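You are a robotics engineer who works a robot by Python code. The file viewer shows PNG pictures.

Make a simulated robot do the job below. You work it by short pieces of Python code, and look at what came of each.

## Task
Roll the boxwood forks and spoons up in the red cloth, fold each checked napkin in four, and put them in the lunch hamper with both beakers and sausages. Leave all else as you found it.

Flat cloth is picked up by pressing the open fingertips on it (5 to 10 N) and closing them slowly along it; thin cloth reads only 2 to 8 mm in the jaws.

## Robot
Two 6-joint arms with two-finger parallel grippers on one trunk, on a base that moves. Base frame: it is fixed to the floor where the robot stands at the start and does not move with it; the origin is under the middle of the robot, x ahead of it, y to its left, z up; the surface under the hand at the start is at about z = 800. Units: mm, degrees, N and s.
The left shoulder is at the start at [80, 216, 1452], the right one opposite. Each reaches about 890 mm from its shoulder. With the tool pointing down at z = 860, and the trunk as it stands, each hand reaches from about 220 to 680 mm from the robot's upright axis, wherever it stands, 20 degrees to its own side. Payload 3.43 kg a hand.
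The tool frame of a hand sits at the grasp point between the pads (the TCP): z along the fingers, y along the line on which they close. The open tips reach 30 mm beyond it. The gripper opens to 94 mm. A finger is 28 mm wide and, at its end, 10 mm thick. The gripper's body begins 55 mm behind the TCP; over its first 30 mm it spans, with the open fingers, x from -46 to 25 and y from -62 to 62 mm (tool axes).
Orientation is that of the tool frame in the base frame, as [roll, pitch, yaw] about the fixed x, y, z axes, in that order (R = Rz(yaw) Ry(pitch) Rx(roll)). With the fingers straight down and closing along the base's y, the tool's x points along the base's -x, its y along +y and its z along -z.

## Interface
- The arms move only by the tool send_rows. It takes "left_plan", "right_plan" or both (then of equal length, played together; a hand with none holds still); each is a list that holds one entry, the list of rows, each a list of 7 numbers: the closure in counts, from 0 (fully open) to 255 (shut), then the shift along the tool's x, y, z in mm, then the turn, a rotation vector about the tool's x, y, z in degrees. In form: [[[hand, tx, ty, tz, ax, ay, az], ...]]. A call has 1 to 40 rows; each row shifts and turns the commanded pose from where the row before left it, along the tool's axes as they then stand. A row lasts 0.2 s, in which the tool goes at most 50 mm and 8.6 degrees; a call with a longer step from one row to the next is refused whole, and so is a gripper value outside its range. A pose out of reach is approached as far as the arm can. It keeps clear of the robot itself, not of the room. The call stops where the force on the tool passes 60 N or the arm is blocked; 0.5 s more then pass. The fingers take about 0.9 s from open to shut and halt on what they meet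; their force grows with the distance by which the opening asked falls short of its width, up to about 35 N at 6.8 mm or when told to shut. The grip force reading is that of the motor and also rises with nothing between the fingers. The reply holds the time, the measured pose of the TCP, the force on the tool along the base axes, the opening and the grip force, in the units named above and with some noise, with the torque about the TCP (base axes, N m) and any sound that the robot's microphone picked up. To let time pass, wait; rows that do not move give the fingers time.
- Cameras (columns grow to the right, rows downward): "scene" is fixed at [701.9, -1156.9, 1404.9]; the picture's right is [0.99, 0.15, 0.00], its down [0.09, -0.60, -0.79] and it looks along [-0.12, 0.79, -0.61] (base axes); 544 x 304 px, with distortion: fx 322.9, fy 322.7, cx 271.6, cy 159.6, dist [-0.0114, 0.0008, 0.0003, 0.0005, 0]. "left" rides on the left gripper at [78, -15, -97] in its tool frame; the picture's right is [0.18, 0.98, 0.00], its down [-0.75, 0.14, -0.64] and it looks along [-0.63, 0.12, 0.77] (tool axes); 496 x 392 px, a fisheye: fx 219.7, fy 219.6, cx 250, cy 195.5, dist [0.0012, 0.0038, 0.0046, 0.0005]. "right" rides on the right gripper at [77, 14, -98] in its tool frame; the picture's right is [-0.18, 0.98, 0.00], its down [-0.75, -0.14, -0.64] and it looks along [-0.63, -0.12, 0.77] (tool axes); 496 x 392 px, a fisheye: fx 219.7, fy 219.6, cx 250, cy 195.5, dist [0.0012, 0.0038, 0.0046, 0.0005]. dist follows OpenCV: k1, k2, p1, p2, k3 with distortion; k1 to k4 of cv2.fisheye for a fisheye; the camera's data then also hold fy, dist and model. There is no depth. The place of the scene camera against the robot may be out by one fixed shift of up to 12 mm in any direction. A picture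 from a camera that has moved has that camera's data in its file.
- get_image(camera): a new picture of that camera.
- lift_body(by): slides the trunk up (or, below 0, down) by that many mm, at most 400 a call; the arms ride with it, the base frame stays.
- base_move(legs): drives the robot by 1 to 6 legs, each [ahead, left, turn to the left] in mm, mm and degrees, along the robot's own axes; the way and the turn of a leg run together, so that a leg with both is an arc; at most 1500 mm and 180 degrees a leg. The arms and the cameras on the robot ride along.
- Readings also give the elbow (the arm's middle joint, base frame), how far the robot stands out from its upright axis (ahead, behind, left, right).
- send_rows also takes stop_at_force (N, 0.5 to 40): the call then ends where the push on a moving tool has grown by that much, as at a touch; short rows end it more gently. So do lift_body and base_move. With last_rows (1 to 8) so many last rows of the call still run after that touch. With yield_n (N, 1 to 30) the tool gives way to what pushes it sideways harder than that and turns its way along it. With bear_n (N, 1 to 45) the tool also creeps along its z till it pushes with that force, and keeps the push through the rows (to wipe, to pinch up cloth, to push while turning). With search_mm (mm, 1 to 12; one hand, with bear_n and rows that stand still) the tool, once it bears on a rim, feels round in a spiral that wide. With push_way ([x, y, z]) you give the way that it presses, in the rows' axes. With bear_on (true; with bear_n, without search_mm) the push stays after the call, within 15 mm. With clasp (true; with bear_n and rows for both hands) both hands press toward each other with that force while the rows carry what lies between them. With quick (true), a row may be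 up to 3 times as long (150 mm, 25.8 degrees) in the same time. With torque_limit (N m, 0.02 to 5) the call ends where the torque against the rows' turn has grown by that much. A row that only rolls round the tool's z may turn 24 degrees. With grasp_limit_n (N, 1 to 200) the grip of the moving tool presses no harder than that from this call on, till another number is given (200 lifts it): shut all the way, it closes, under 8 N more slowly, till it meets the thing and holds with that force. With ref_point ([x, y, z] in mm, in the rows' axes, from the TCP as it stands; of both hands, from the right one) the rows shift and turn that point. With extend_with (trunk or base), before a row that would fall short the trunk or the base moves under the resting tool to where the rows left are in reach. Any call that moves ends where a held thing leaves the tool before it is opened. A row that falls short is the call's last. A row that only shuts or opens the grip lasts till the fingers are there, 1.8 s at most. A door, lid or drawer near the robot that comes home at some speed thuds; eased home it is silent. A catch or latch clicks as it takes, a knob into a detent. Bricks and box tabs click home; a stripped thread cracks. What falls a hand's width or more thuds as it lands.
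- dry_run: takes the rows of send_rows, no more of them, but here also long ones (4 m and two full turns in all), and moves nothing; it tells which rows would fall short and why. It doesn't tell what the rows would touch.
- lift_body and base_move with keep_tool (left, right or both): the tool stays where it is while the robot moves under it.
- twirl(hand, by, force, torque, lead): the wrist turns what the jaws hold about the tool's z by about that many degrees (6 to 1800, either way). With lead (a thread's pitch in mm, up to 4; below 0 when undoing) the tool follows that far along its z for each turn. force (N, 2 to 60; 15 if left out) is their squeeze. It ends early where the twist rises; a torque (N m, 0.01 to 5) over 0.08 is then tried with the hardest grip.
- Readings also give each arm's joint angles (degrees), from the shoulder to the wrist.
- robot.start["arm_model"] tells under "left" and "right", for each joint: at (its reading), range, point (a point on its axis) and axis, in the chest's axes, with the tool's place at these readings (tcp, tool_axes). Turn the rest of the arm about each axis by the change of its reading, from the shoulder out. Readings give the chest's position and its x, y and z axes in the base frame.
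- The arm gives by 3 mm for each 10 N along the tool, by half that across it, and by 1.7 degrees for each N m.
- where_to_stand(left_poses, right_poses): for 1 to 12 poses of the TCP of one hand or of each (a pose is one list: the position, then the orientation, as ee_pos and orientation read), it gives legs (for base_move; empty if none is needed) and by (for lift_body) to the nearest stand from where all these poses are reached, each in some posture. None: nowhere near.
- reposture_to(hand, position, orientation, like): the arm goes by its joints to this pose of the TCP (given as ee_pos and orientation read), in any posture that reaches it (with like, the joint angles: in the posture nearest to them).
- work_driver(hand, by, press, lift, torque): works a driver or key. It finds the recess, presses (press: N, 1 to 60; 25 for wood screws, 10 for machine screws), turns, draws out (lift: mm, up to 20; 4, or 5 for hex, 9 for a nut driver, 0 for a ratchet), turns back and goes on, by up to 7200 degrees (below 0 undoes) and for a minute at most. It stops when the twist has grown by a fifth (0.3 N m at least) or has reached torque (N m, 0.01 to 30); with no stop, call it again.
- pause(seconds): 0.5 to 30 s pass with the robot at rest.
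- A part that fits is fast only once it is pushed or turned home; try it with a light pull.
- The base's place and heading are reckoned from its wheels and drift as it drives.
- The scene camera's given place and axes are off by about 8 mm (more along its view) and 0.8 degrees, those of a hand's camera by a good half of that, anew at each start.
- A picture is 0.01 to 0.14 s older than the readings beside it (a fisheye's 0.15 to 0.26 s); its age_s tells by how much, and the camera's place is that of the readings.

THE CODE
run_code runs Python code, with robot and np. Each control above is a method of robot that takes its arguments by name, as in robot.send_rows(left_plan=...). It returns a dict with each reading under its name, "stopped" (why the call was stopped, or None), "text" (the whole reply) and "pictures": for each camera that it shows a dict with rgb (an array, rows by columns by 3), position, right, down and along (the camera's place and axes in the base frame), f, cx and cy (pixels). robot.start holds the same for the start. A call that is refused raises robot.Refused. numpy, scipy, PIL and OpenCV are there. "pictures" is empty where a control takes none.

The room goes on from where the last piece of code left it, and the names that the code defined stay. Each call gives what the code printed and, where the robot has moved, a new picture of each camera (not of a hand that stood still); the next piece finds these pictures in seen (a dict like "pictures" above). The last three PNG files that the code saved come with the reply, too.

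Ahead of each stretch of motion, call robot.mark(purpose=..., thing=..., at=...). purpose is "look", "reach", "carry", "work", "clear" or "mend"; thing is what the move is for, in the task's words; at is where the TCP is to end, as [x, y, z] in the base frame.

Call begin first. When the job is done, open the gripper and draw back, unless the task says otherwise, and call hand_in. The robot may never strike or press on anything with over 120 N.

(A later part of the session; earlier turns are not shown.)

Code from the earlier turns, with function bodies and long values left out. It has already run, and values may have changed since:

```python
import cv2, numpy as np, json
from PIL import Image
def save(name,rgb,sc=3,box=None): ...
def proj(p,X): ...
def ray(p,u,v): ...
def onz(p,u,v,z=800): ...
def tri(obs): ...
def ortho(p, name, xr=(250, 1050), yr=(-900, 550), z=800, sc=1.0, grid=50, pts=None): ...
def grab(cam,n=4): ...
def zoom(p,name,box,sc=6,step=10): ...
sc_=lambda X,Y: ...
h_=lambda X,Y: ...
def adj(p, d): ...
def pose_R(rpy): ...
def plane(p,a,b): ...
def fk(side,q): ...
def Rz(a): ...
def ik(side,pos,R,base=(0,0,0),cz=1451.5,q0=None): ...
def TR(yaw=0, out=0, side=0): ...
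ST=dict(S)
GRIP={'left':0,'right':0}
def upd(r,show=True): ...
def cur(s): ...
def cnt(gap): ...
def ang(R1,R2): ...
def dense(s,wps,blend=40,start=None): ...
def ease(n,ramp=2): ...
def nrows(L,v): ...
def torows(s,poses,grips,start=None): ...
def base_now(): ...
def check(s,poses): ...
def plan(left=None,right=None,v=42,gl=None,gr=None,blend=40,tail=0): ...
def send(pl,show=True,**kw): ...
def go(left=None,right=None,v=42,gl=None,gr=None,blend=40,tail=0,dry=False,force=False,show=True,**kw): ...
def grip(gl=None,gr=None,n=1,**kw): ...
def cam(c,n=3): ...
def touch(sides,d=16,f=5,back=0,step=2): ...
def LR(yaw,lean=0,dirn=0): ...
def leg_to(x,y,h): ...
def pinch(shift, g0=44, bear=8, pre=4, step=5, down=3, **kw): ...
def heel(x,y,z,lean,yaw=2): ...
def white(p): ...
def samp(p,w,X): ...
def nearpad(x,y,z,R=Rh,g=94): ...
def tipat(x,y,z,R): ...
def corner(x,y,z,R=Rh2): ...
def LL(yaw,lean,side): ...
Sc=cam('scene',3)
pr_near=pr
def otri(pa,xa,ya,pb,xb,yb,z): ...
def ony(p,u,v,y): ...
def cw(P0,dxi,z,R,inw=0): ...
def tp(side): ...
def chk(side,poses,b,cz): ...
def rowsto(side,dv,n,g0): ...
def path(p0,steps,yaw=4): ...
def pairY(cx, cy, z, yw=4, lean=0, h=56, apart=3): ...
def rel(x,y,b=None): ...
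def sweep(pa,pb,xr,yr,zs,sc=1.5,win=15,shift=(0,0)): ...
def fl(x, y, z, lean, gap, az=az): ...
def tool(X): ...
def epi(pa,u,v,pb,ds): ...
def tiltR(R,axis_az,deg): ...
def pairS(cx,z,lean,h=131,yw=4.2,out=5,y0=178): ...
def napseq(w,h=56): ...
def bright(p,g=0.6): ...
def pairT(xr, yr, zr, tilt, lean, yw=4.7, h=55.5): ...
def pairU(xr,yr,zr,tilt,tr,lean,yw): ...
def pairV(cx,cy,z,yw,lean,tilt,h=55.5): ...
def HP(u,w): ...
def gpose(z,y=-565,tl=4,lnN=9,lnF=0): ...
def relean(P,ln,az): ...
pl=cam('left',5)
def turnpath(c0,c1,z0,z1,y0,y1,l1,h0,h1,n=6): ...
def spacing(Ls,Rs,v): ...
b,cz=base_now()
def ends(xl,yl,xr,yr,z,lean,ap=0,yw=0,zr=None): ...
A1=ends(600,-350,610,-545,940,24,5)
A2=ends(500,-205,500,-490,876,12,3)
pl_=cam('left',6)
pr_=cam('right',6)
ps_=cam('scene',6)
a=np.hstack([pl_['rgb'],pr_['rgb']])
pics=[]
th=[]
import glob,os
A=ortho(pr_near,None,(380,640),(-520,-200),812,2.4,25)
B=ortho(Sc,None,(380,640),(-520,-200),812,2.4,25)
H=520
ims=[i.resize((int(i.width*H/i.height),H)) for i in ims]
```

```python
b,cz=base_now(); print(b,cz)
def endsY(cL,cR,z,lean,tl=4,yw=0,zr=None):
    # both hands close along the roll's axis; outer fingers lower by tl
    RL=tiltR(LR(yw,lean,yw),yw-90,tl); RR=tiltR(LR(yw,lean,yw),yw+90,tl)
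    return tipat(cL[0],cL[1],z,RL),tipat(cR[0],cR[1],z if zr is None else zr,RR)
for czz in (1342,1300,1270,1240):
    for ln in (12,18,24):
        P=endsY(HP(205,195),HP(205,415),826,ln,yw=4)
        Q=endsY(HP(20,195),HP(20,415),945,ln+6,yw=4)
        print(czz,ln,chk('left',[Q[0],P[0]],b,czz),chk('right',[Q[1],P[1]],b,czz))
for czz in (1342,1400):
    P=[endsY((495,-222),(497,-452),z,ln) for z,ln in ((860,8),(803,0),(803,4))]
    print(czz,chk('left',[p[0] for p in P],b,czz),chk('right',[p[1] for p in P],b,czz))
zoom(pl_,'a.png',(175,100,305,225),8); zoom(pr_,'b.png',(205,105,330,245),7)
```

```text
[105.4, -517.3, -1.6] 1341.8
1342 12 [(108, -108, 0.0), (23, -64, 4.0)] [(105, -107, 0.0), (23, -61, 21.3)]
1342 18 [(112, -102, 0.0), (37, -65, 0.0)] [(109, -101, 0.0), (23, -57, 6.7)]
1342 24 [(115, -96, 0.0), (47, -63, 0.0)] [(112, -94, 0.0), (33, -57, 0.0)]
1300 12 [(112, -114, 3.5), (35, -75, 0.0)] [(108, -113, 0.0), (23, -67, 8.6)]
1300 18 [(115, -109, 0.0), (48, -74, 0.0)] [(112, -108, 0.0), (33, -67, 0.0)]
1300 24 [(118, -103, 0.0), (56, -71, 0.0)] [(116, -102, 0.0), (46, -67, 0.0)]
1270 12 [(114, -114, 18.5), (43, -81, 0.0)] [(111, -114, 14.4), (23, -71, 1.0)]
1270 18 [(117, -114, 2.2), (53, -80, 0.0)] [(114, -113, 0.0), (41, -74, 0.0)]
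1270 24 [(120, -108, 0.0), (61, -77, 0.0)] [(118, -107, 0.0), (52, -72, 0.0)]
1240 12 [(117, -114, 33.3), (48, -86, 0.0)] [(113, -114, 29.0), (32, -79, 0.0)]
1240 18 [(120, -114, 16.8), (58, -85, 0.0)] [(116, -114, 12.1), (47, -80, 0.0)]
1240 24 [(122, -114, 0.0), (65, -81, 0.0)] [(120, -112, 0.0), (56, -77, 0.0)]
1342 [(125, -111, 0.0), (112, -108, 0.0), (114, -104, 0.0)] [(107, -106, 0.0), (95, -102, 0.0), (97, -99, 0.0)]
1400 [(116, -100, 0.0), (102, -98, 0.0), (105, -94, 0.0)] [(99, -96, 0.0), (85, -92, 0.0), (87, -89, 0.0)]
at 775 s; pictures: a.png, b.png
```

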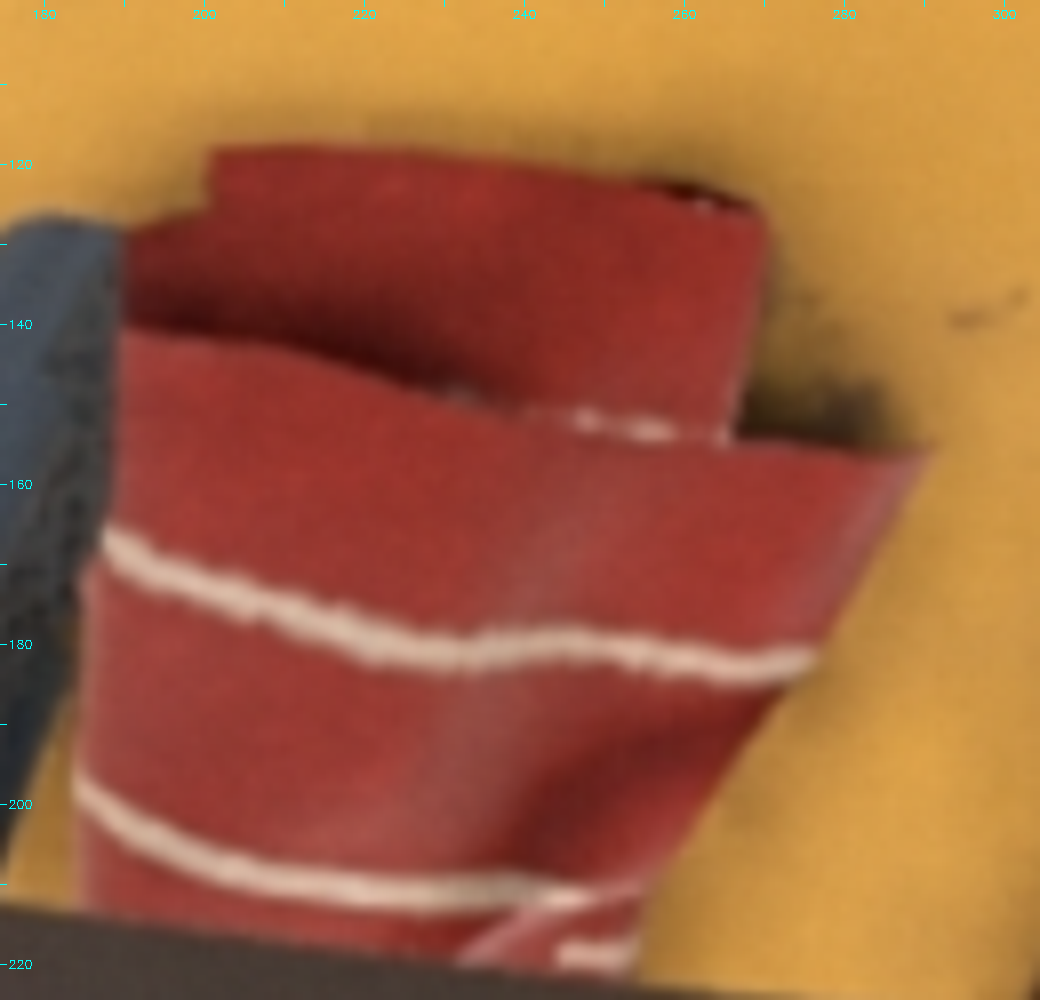

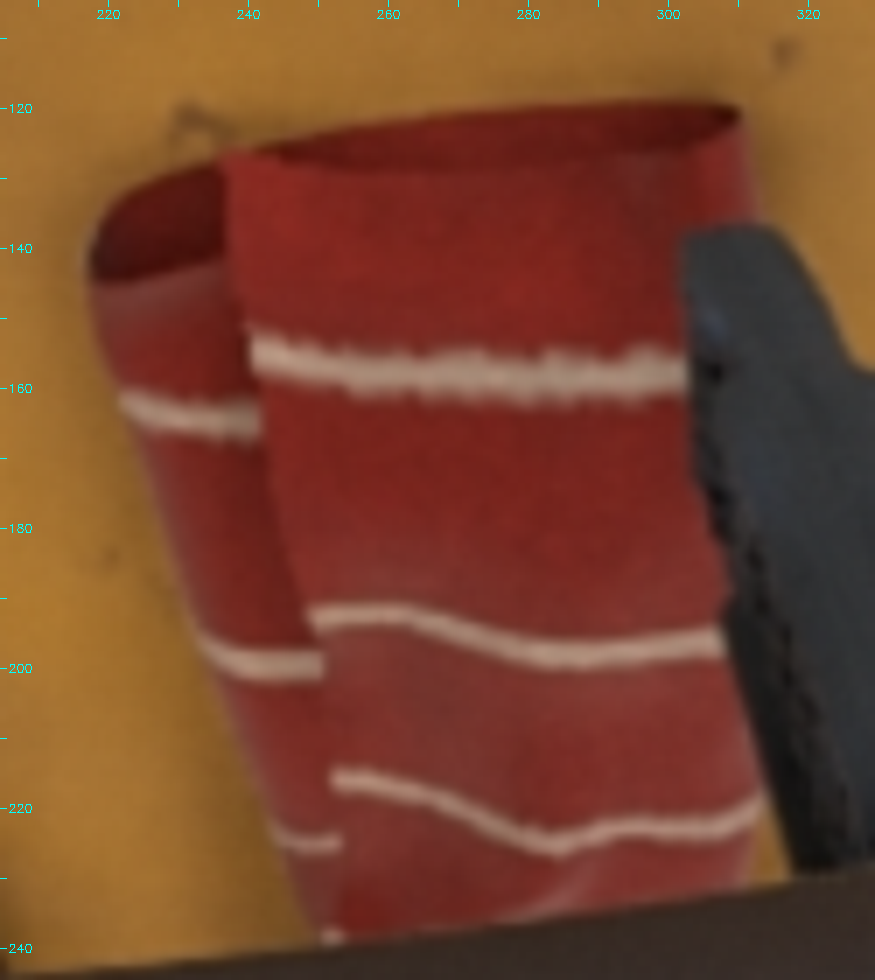

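```python
print(tri([(pl_,291,155),(ps_,257.3,121)]), tri([(pl_,269,127),(ps_,246,122)]))
print(tri([(pr_,237,127),(ps_,240.3,173)]), tri([(pr_,310,121),(ps_,214.5,171.5)]))
robot.mark(purpose='reach',thing='red cloth roll with the forks and spoons',at=[495,-345,868])
A3=ends(493,-217,498,-472,838,2,2)
r=go(left=[A3[0]],right=[A3[1]],v=20,gl=cnt(92),gr=0,tail=1)
print(tp('left'),tp('right'))
pl0,pr0=pl_,pr_
pl_=cam('left',6); pr_=cam('right',6); ps_=cam('scene',6)
a=np.hstack([pl_['rgb'],pr_['rgb']]); Image.fromarray(cv2.resize(a,None,fx=1.6,fy=1.6,interpolation=cv2.INTER_CUBIC)).save('a.png')
A=ortho(pl_,None,(410,600),(-350,-160),806,3.5,25);B=ortho(pr_,None,(410,600),(-540,-350),806,3.5,25)
Image.fromarray(np.hstack([A,B])).save('c.png')
zoom(ps_,'b.png',(195,100,295,195),9)
```

```text
(array([ 541.72235641, -232.07363653,  830.05404582]), [array([-8.6,  0.6]), array([ 2.3, -0.9])]) (array([ 508.5091091 , -214.50868484,  815.40930347]), [array([-19.5,   2.6]), array([ 5. , -1.5])])
(array([ 526.44961017, -479.39924663,  798.91490737]), [array([-1.4,  1.9]), array([-0.6,  0.6])]) (array([ 452.38134673, -482.99074006,  799.94806046]), [array([-1.6,  1.1]), array([-0.6,  0.3])])
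t 776.0 stopped None
  left [493.0, -215.3, 867.7] [178.2, 1.7, 89.8] F [1.0, -1.0, 1.7] gap 92.2 0.1
  right [497.0, -472.7, 868.0] [-177.8, 2.3, -89.9] F [-0.7, -3.1, 2.1] gap 94.1 0.1
  > left joints allow a turn about the tool's z of: [60.0, -280.0]
  > right joints allow a turn about the tool's z of: [220.0, -120.0]
  > stops so far: 2
[ 493.93921193 -216.19283207  837.72800087] [ 498.14953277 -471.49492549  838.04626284]
at 776 s; pictures: scene, right, left, a.png, c.png, b.png
```

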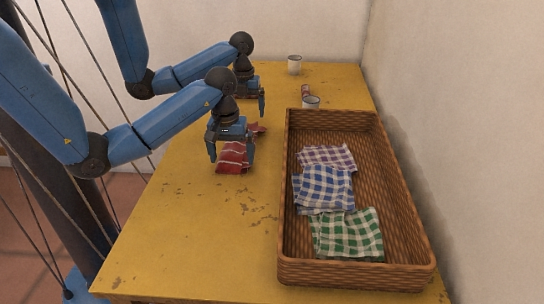

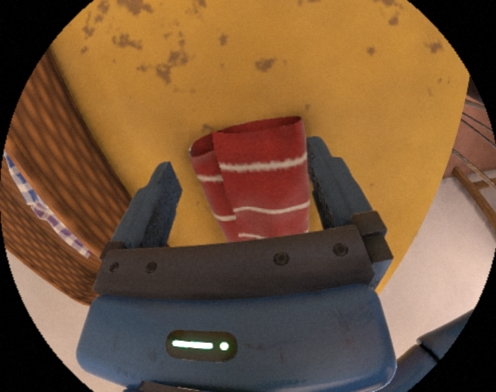

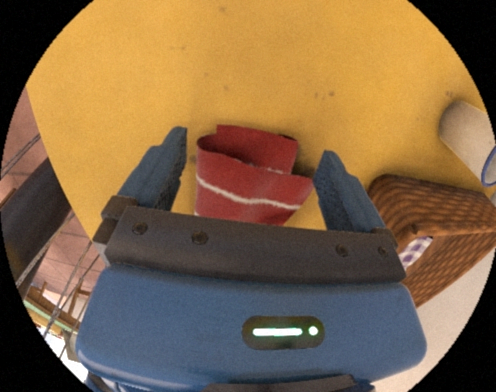

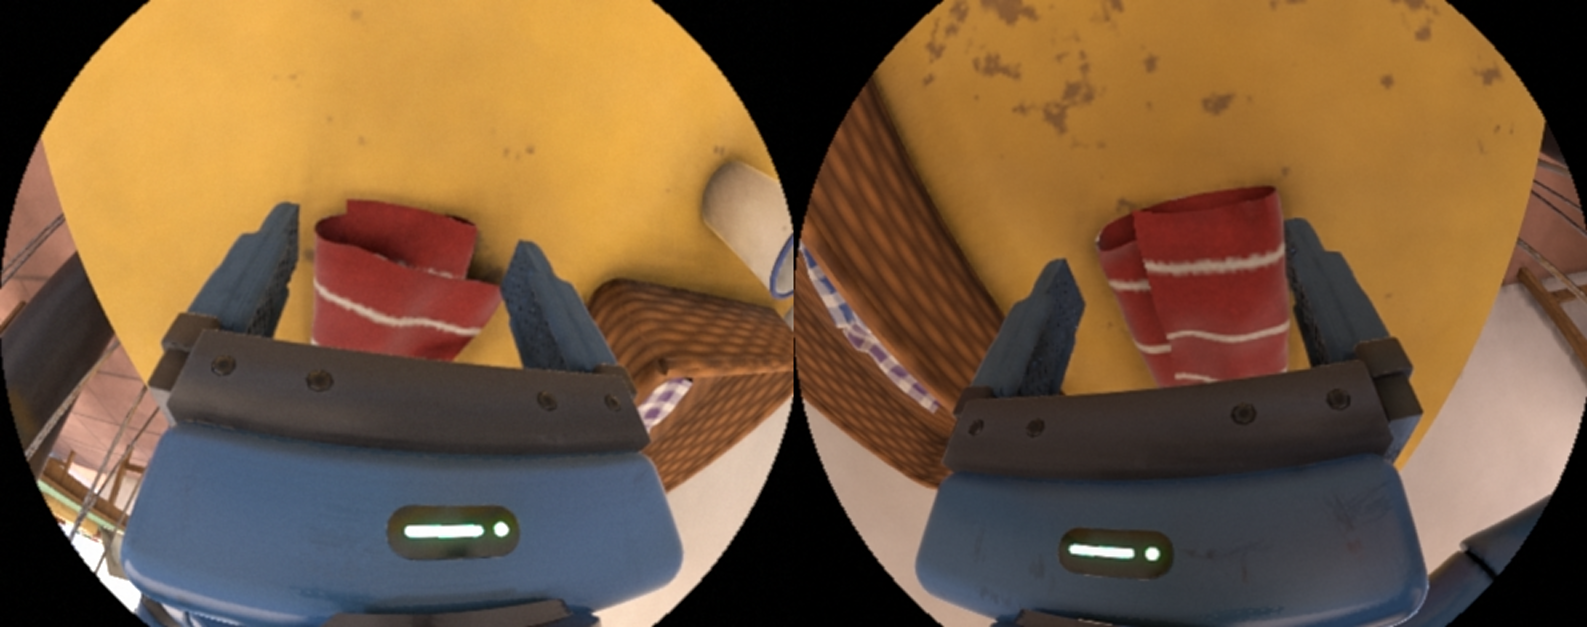

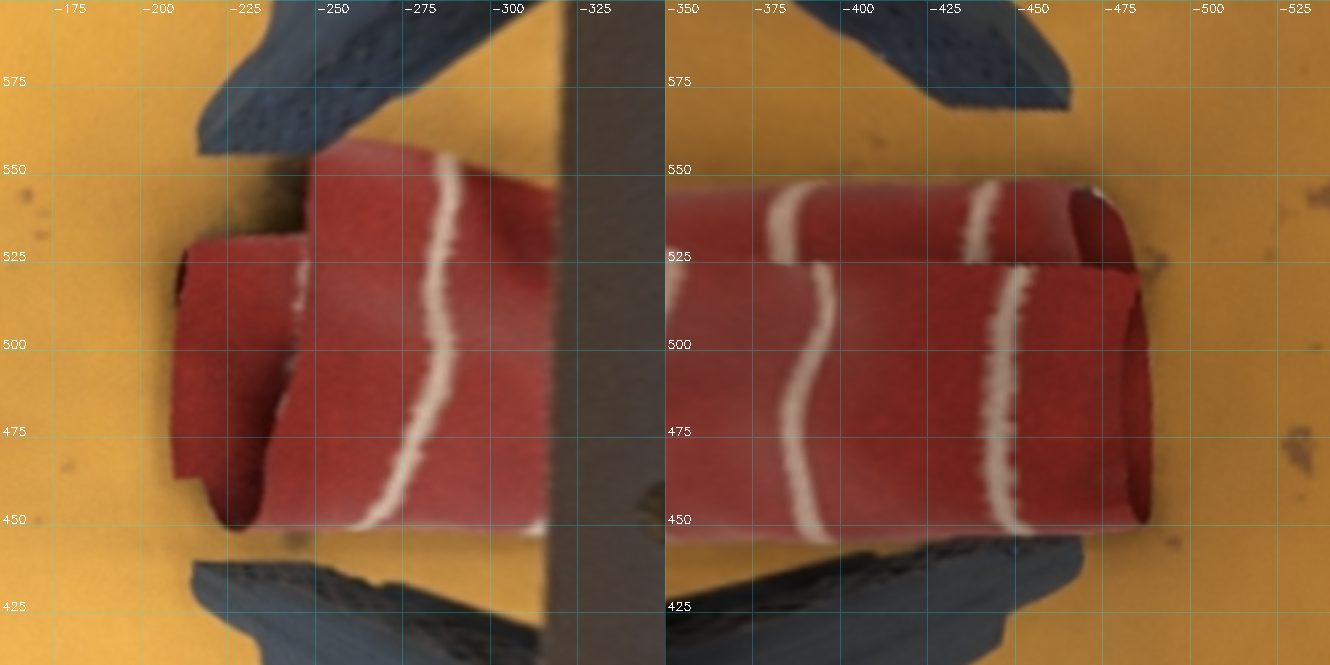

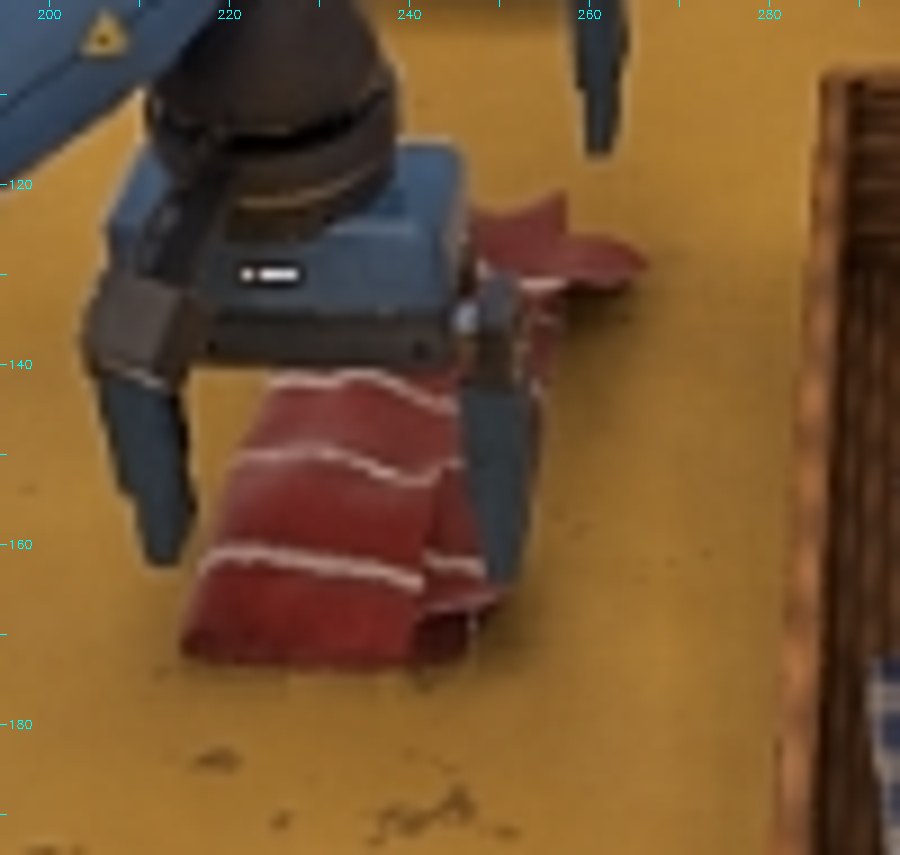

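```python
print('flap corner',tri([(pl0,291,155),(ps_,266.5,129)]))
print('inner far crease end',tri([(pl0,269,126),(ps_,257.3,121)]))
print('flap stripe far end',tri([(pl0,276,182),(ps_,257.5,131)]))
zoom(pl_,'a.png',(185,110,325,230),8); zoom(pr_,'b.png',(180,105,330,245),7)
# the earlier picture from the right, taken while the blue napkin was lifted, is gone; use the stored one from the green napkin's hover
zoom(pl,'c.png',(0,95,180,225),6)
```

```text
flap corner (array([ 566.22244948, -246.60895785,  805.50290382]), [array([ 1. , -0.1]), array([-0.3,  0.1])])
inner far crease end (array([ 528.63694182, -210.33175947,  812.27534453]), [array([ 1. , -0.1]), array([-0.3,  0.1])])
flap stripe far end (array([ 546.67466043, -277.56081279,  817.36461541]), [array([-4. ,  0.3]), array([ 1.3, -0.4])])
at 776 s; pictures: a.png, b.png, c.png
```

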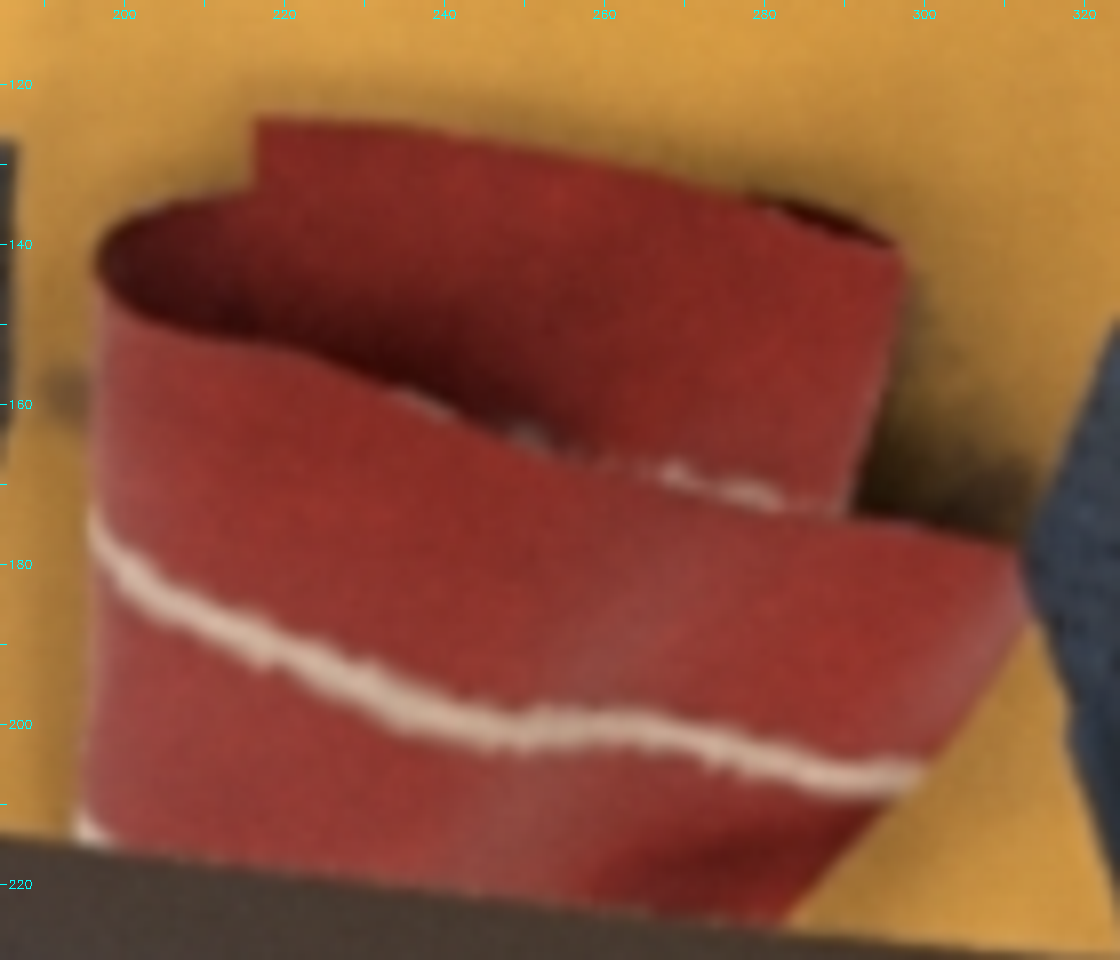

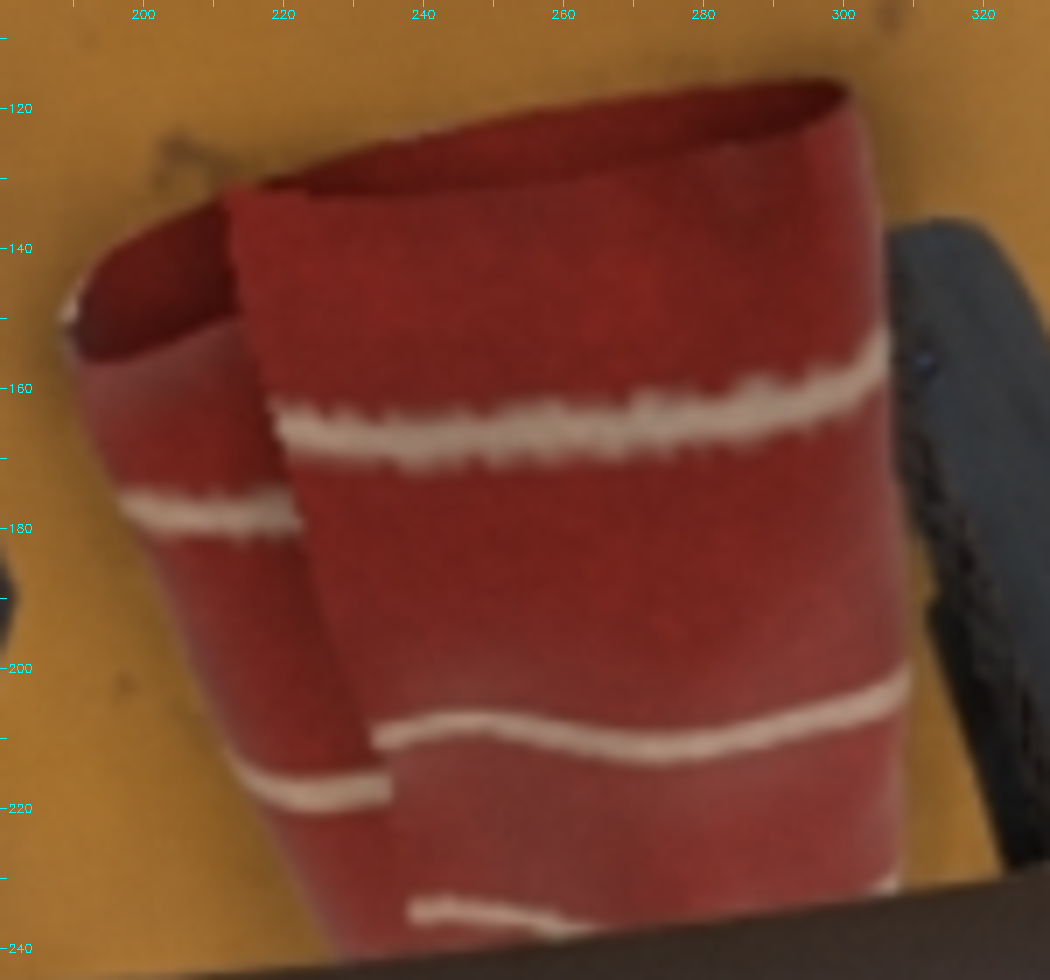

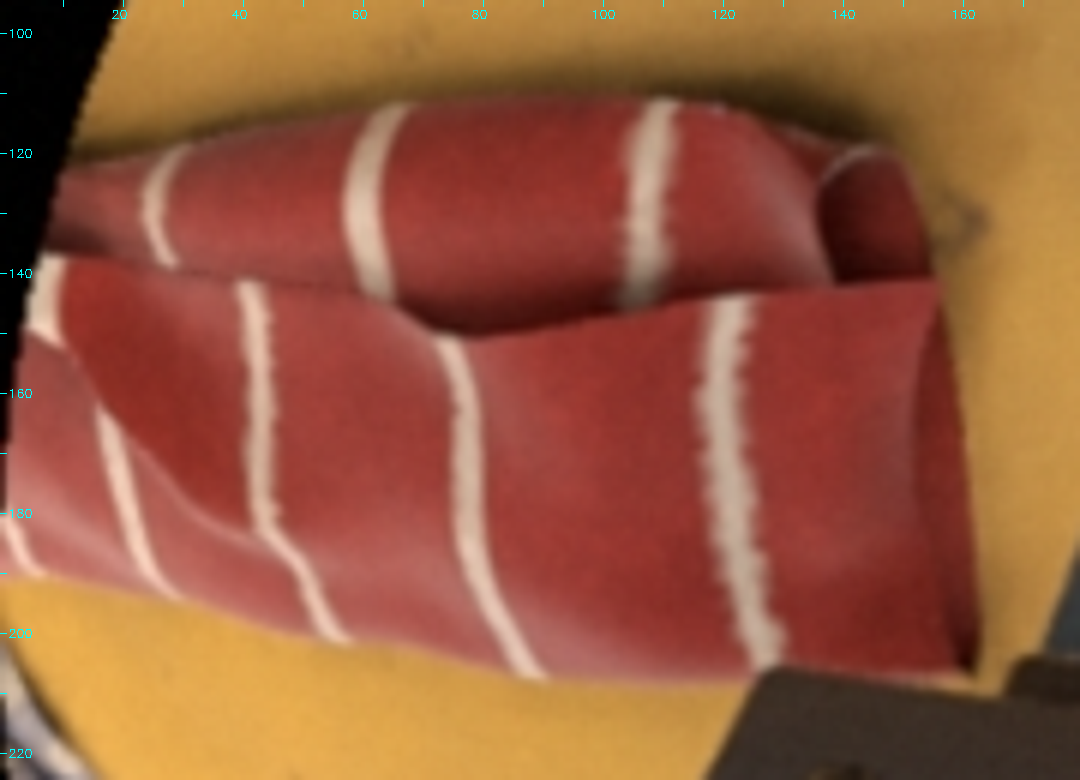

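```python
robot.mark(purpose='reach',thing='red cloth roll with the forks and spoons',at=[495,-344,832])
L=ends(492,-220,0,0,806,0,1,yw=10)[0]; R=ends(0,0,498,-469,806,0,1,yw=5)[1]
Lm=ends(492,-219,0,0,822,0,1,yw=9)[0]; Rm=ends(0,0,498,-470,822,0,1,yw=4)[1]
go(left=[Lm,L],right=[Rm,R],v=12,blend=6,show=False)
print(tp('left'),tp('right'),ST['left_wrist_force'],ST['right_wrist_force'])
def gather(gaps,shift,bear=5,pre=3,down=3,**kw):
    pl={}
    for s,v in shift.items():
        p,R=cur(s); v=np.r_[v[0],v[1],0.]/len(gaps)
        rows=([[GRIP[s]]+list(R.T@[0,0,-down])+[0,0,0]]+[[GRIP[s],0,0,0,0,0,0]]*pre) if pre else []
        rows+=[[cnt(g) if g>0 else 255]+list(R.T@v)+[0,0,0] for g in gaps]
        pl[s+'_plan']=[[[int(r_[0])]+[float(a) for a in r_[1:]] for r_ in rows]]
    return send(pl,bear_n=bear,**kw)
r=gather([86,80,74,68,62,56,50,44,38],{'left':(0,0),'right':(0,2)},grasp_limit_n=6)
print(tp('left'),tp('right'))
pl_=cam('left',6); pr_=cam('right',6); ps_=cam('scene',6)
a=np.hstack([pl_['rgb'],pr_['rgb']]); Image.fromarray(cv2.resize(a,None,fx=1.6,fy=1.6,interpolation=cv2.INTER_CUBIC)).save('a.png')
zoom(ps_,'b.png',(195,100,295,195),9)
Image.fromarray(cv2.resize(np.hstack([pl_['rgb'][90:240,185:335],pr_['rgb'][95:245,160:310]]),None,fx=5,fy=5,interpolation=cv2.INTER_CUBIC)).save('c.png')
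```

```text
[ 491.42349688 -220.22248648  806.50895531] [ 498.50062599 -469.3303045   805.90557432] [1.1, -0.1, 2.4] [-1.9, -1.7, 1.8]
t 792.8 stopped None
  left [491.6, -220.3, 830.2] [-180.0, 0.8, 99.9] F [0.2, -1.3, 4.2] gap 37.4 0.1
  right [497.6, -467.8, 831.4] [179.6, 1.0, -85.1] F [-1.8, -1.7, 4.4] gap 37.4 0.7
  > left joints allow a turn about the tool's z of: [70.0, -260.0]
  > right joints allow a turn about the tool's z of: [220.0, -110.0]
  > stops so far: 2
[ 491.67201515 -220.71262822  800.20292428] [ 497.34660679 -467.29624355  801.40530011]
at 793 s; pictures: scene, right, left, a.png, b.png, c.png
```

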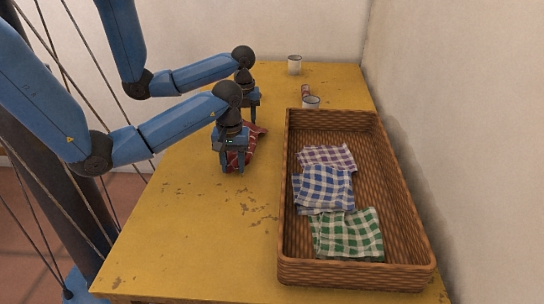

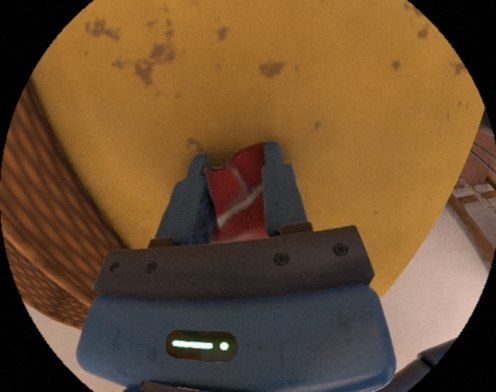

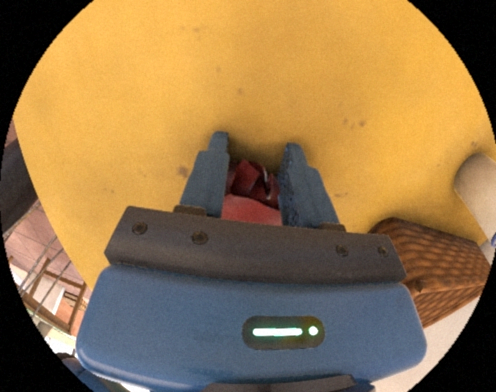

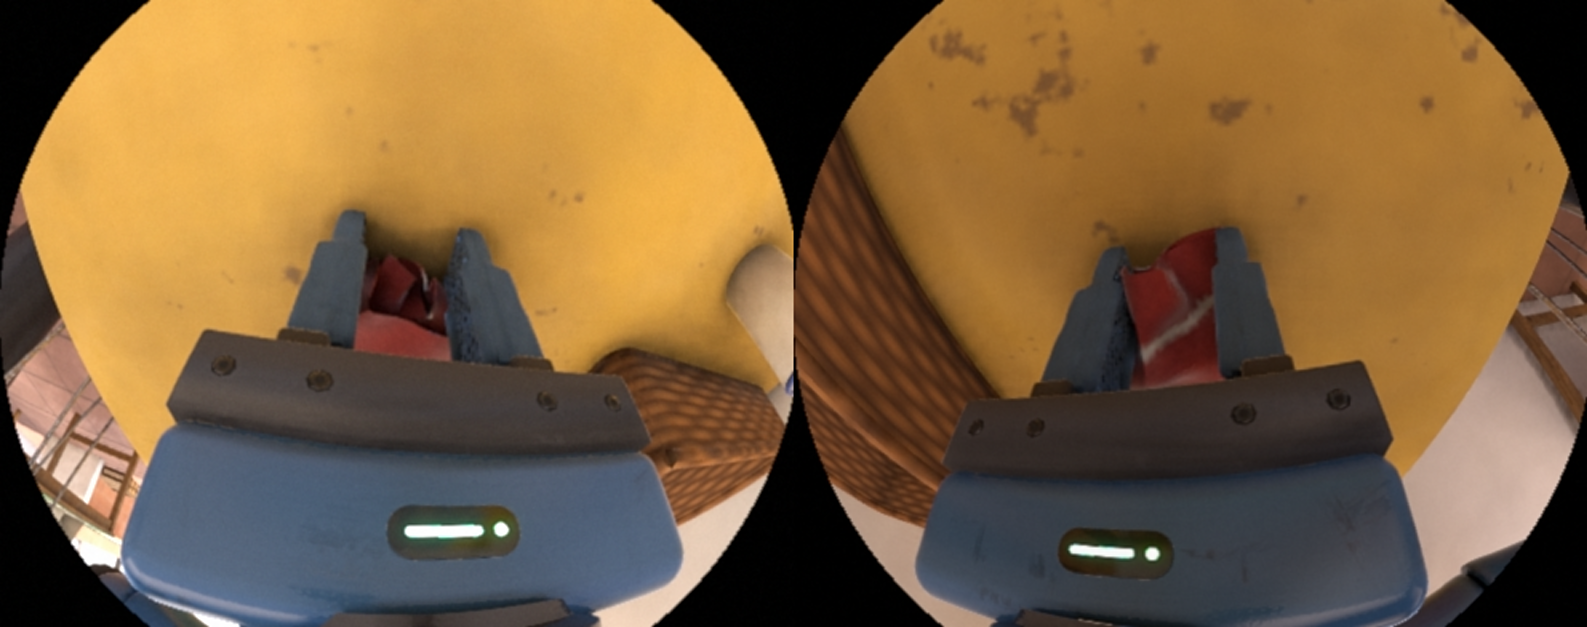

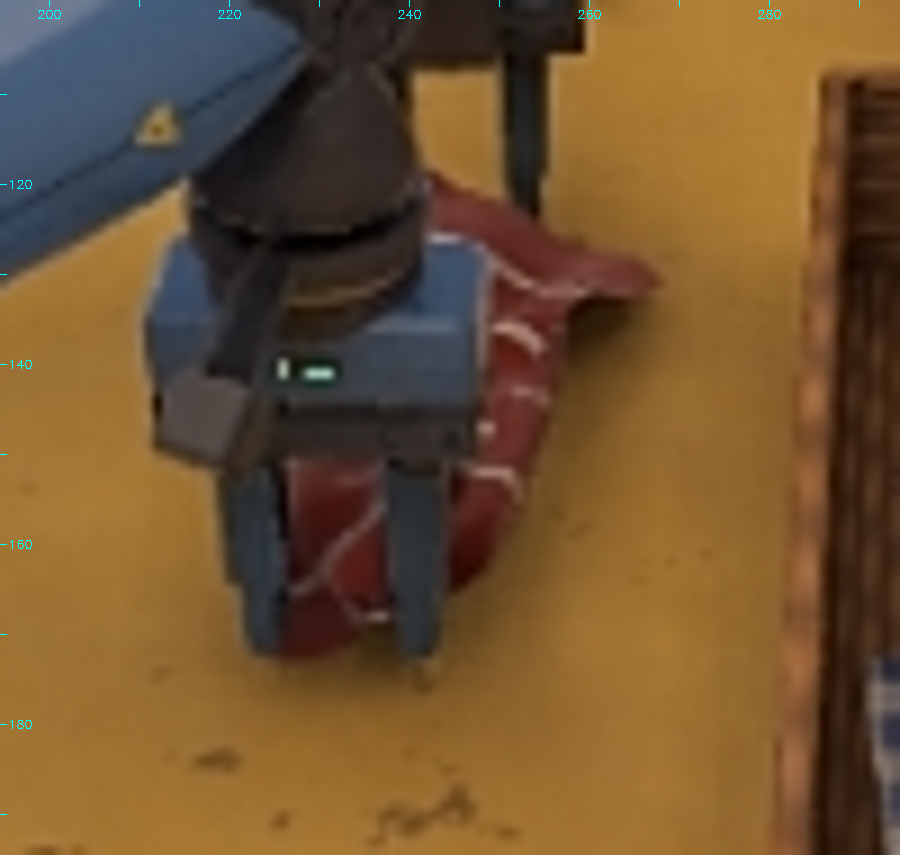

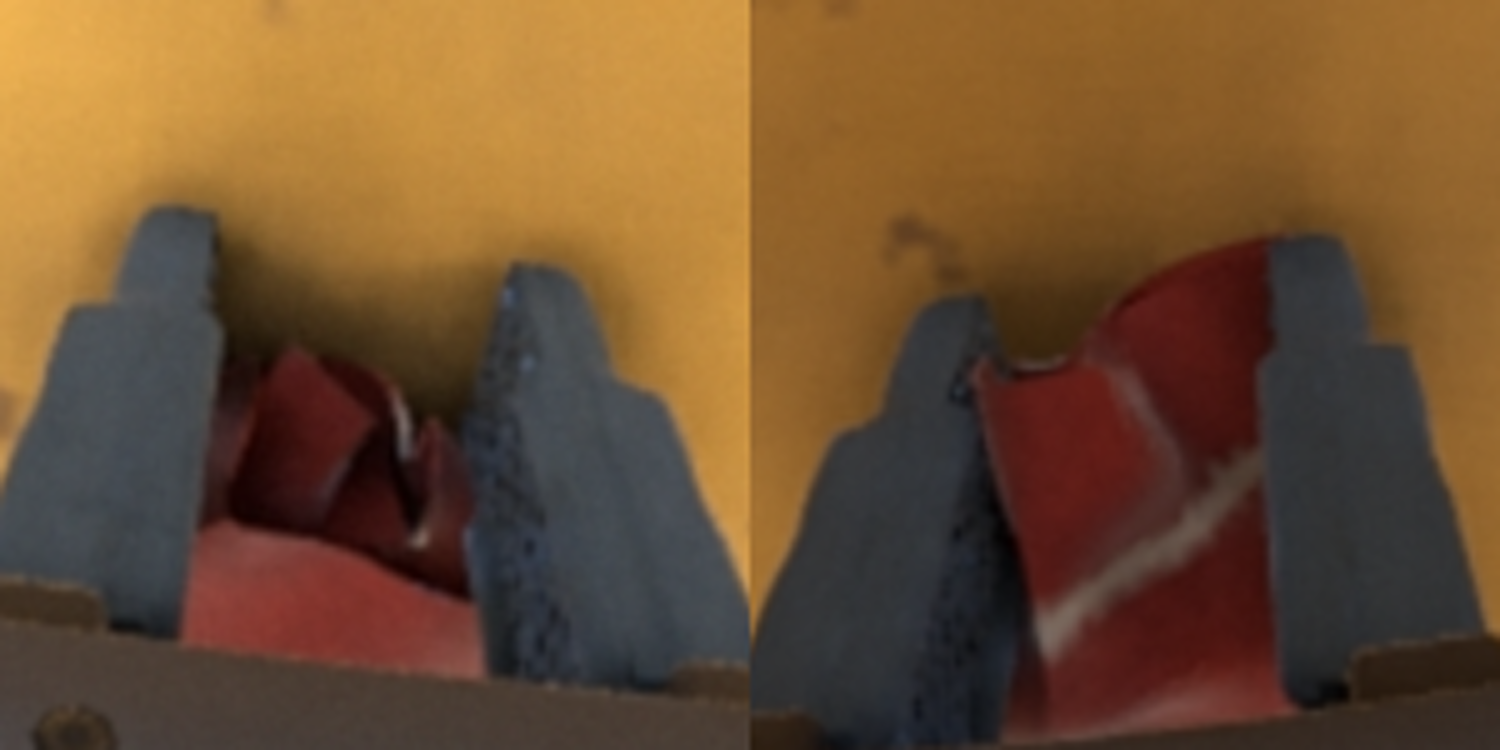

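```python
for uv in [(244,159.5),(233,161),(256,162),(263,168),(272,174),(268,198),(230,194),(278,210)]:
    print(uv,[onz(pl_,*uv,z).round() for z in (802,812,822,835)])
for uv in [(266,142),(206,167),(228,165)]:
    print(uv,[onz(pr_,*uv,z).round() for z in (802,812,822,835)])
p,R=cur('left')
pts=[]
for sy in (-18.7,18.7):
    for sx in (14,-14):
        for zz in (30,20,10,0):
            pts.append(p+R@[sx,sy,zz])
im=np.ascontiguousarray(cv2.resize(bright(pl_,1.5)['rgb'][110:230,195:315] if isinstance(bright(pl_,1.5),dict) else bright(pl_,1.5)[110:230,195:315],None,fx=8,fy=8,interpolation=cv2.INTER_CUBIC))
for X in pts:
    u,v=proj(pl_,X); cv2.circle(im,(int((u-195+.5)*8),int((v-110+.5)*8)),4,(0,255,0),1)
Image.fromarray(im).save('a.png')
```

```text
(244, 159.5) [array([ 484., -224.,  802.]), array([ 482., -218.,  812.]), array([ 481., -212.,  822.]), array([ 478., -204.,  835.])]
(233, 161) [array([ 478., -227.,  802.]), array([ 476., -221.,  812.]), array([ 475., -215.,  822.]), array([ 473., -207.,  835.])]
(256, 162) [array([ 492., -223.,  802.]), array([ 490., -217.,  812.]), array([ 488., -211.,  822.]), array([ 484., -203.,  835.])]
(263, 168) [array([ 499., -225.,  802.]), array([ 496., -219.,  812.]), array([ 493., -213.,  822.]), array([ 489., -205.,  835.])]
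(272, 174) [array([ 507., -228.,  802.]), array([ 503., -222.,  812.]), array([ 499., -215.,  822.]), array([ 495., -207.,  835.])]
(268, 198) [array([ 513., -250.,  802.]), array([ 509., -242.,  812.]), array([ 505., -234.,  822.]), array([ 499., -224.,  835.])]
(230, 194) [array([ 484., -256.,  802.]), array([ 482., -248.,  812.]), array([ 481., -239.,  822.]), array([ 478., -228.,  835.])]
(278, 210) [array([ 526., -259.,  802.]), array([ 521., -250.,  812.]), array([ 516., -242.,  822.]), array([ 509., -230.,  835.])]
(266, 142) [array([ 479., -483.,  802.]), array([ 479., -489.,  812.]), array([ 480., -494.,  822.]), array([ 480., -500.,  835.])]
(206, 167) [array([ 522., -468.,  802.]), array([ 519., -475.,  812.]), array([ 516., -481.,  822.]), array([ 512., -489.,  835.])]
(228, 165) [array([ 506., -468.,  802.]), array([ 504., -474.,  812.]), array([ 503., -481.,  822.]), array([ 500., -489.,  835.])]
at 793 s; pictures: a.png
```

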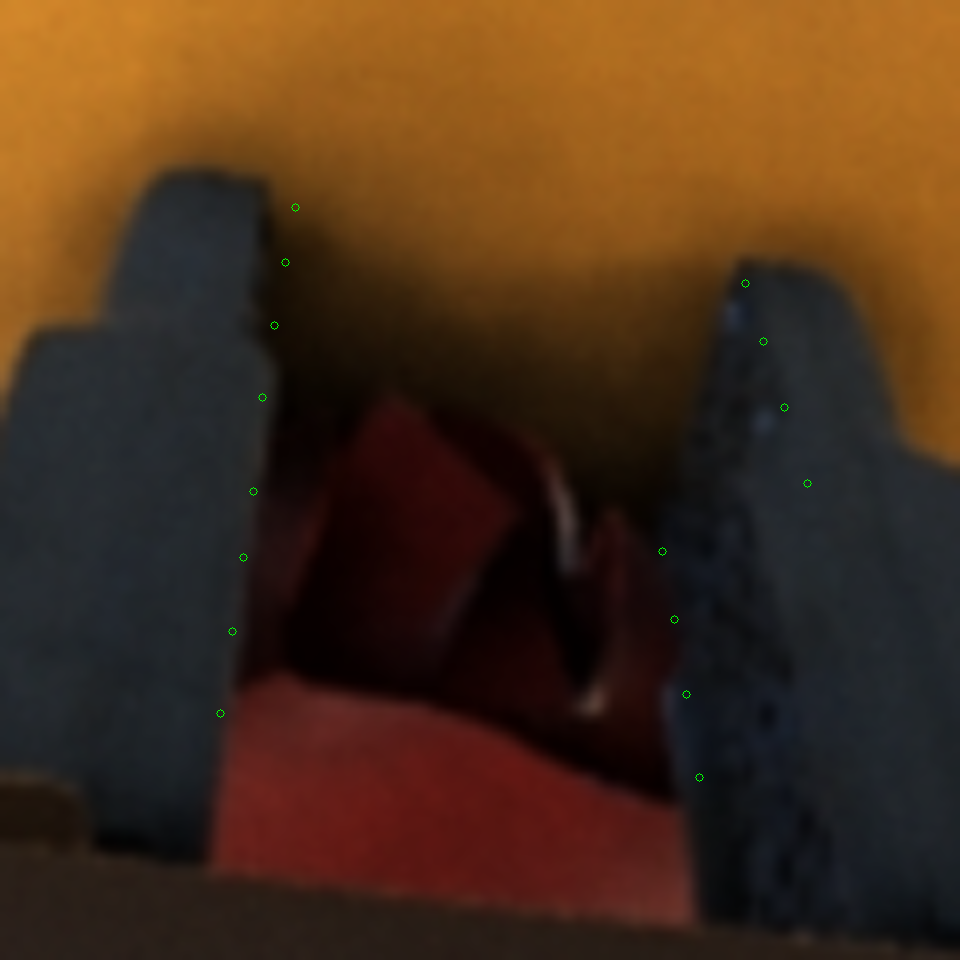

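```python
print(tp('left'),tp('right'),ST['left_finger_gap'],ST['right_finger_gap'],GRIP)
robot.mark(purpose='reach',thing='red cloth roll with the forks and spoons',at=[494,-348,831])
pL,RL=cur('left'); pR,RR=cur('right')
def row(g,R,v): return [int(g)]+[float(a) for a in R.T@np.array(v,float)]+[0.,0.,0.]
rl=[row(cnt(46),RL,(0,0,1)),row(cnt(54),RL,(0,0,0)),row(cnt(54),RL,(0.5,-3,0)),row(cnt(54),RL,(0.5,-3,0)),row(cnt(54),RL,(0.5,-3,0)),row(cnt(54),RL,(0.5,-3,0)),row(cnt(54),RL,(0,0,0))]
rr=[row(cnt(31),RR,(0,1,0)),row(cnt(25),RR,(0,1,0)),row(cnt(19),RR,(0,1,0)),row(cnt(13),RR,(0,1,0)),row(255,RR,(0,0,0)),row(255,RR,(0,0,0)),row(255,RR,(0,0,0))]
r=send({'left_plan':[rl],'right_plan':[rr]},grasp_limit_n=6)
print(tp('left'),tp('right'))
pl_=cam('left',6); pr_=cam('right',6); ps_=cam('scene',6)
zoom(ps_,'b.png',(195,100,295,195),9)
def brt(p,g=0.65): return (255*(p['rgb']/255.)**g).astype(np.uint8)
Image.fromarray(cv2.resize(np.hstack([brt(pl_)[90:240,185:335],brt(pr_)[95:245,160:310]]),None,fx=5,fy=5,interpolation=cv2.INTER_CUBIC)).save('c.png')
```

```text
[ 491.67201515 -220.71262822  800.20292428] [ 497.34660679 -467.29624355  801.40530011] 37.4 37.4 {'left': 152, 'right': 152}
t 795.0 stopped None
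  left [493.0, -231.2, 830.4] [180.0, 1.3, 99.9] F [1.0, 0.6, 1.3] gap 53.4 0.0
  right [498.2, -463.4, 831.7] [179.8, 1.1, -85.3] F [-1.8, -1.8, 3.4] gap 17.9 1.5
  > left joints allow a turn about the tool's z of: [70.0, -260.0]
  > right joints allow a turn about the tool's z of: [220.0, -110.0]
  > stops so far: 2
[ 493.11701839 -231.87048512  800.40772172] [ 498.04844258 -462.8345974   801.70571137]
at 797 s; pictures: scene, right, left, b.png, c.png
```

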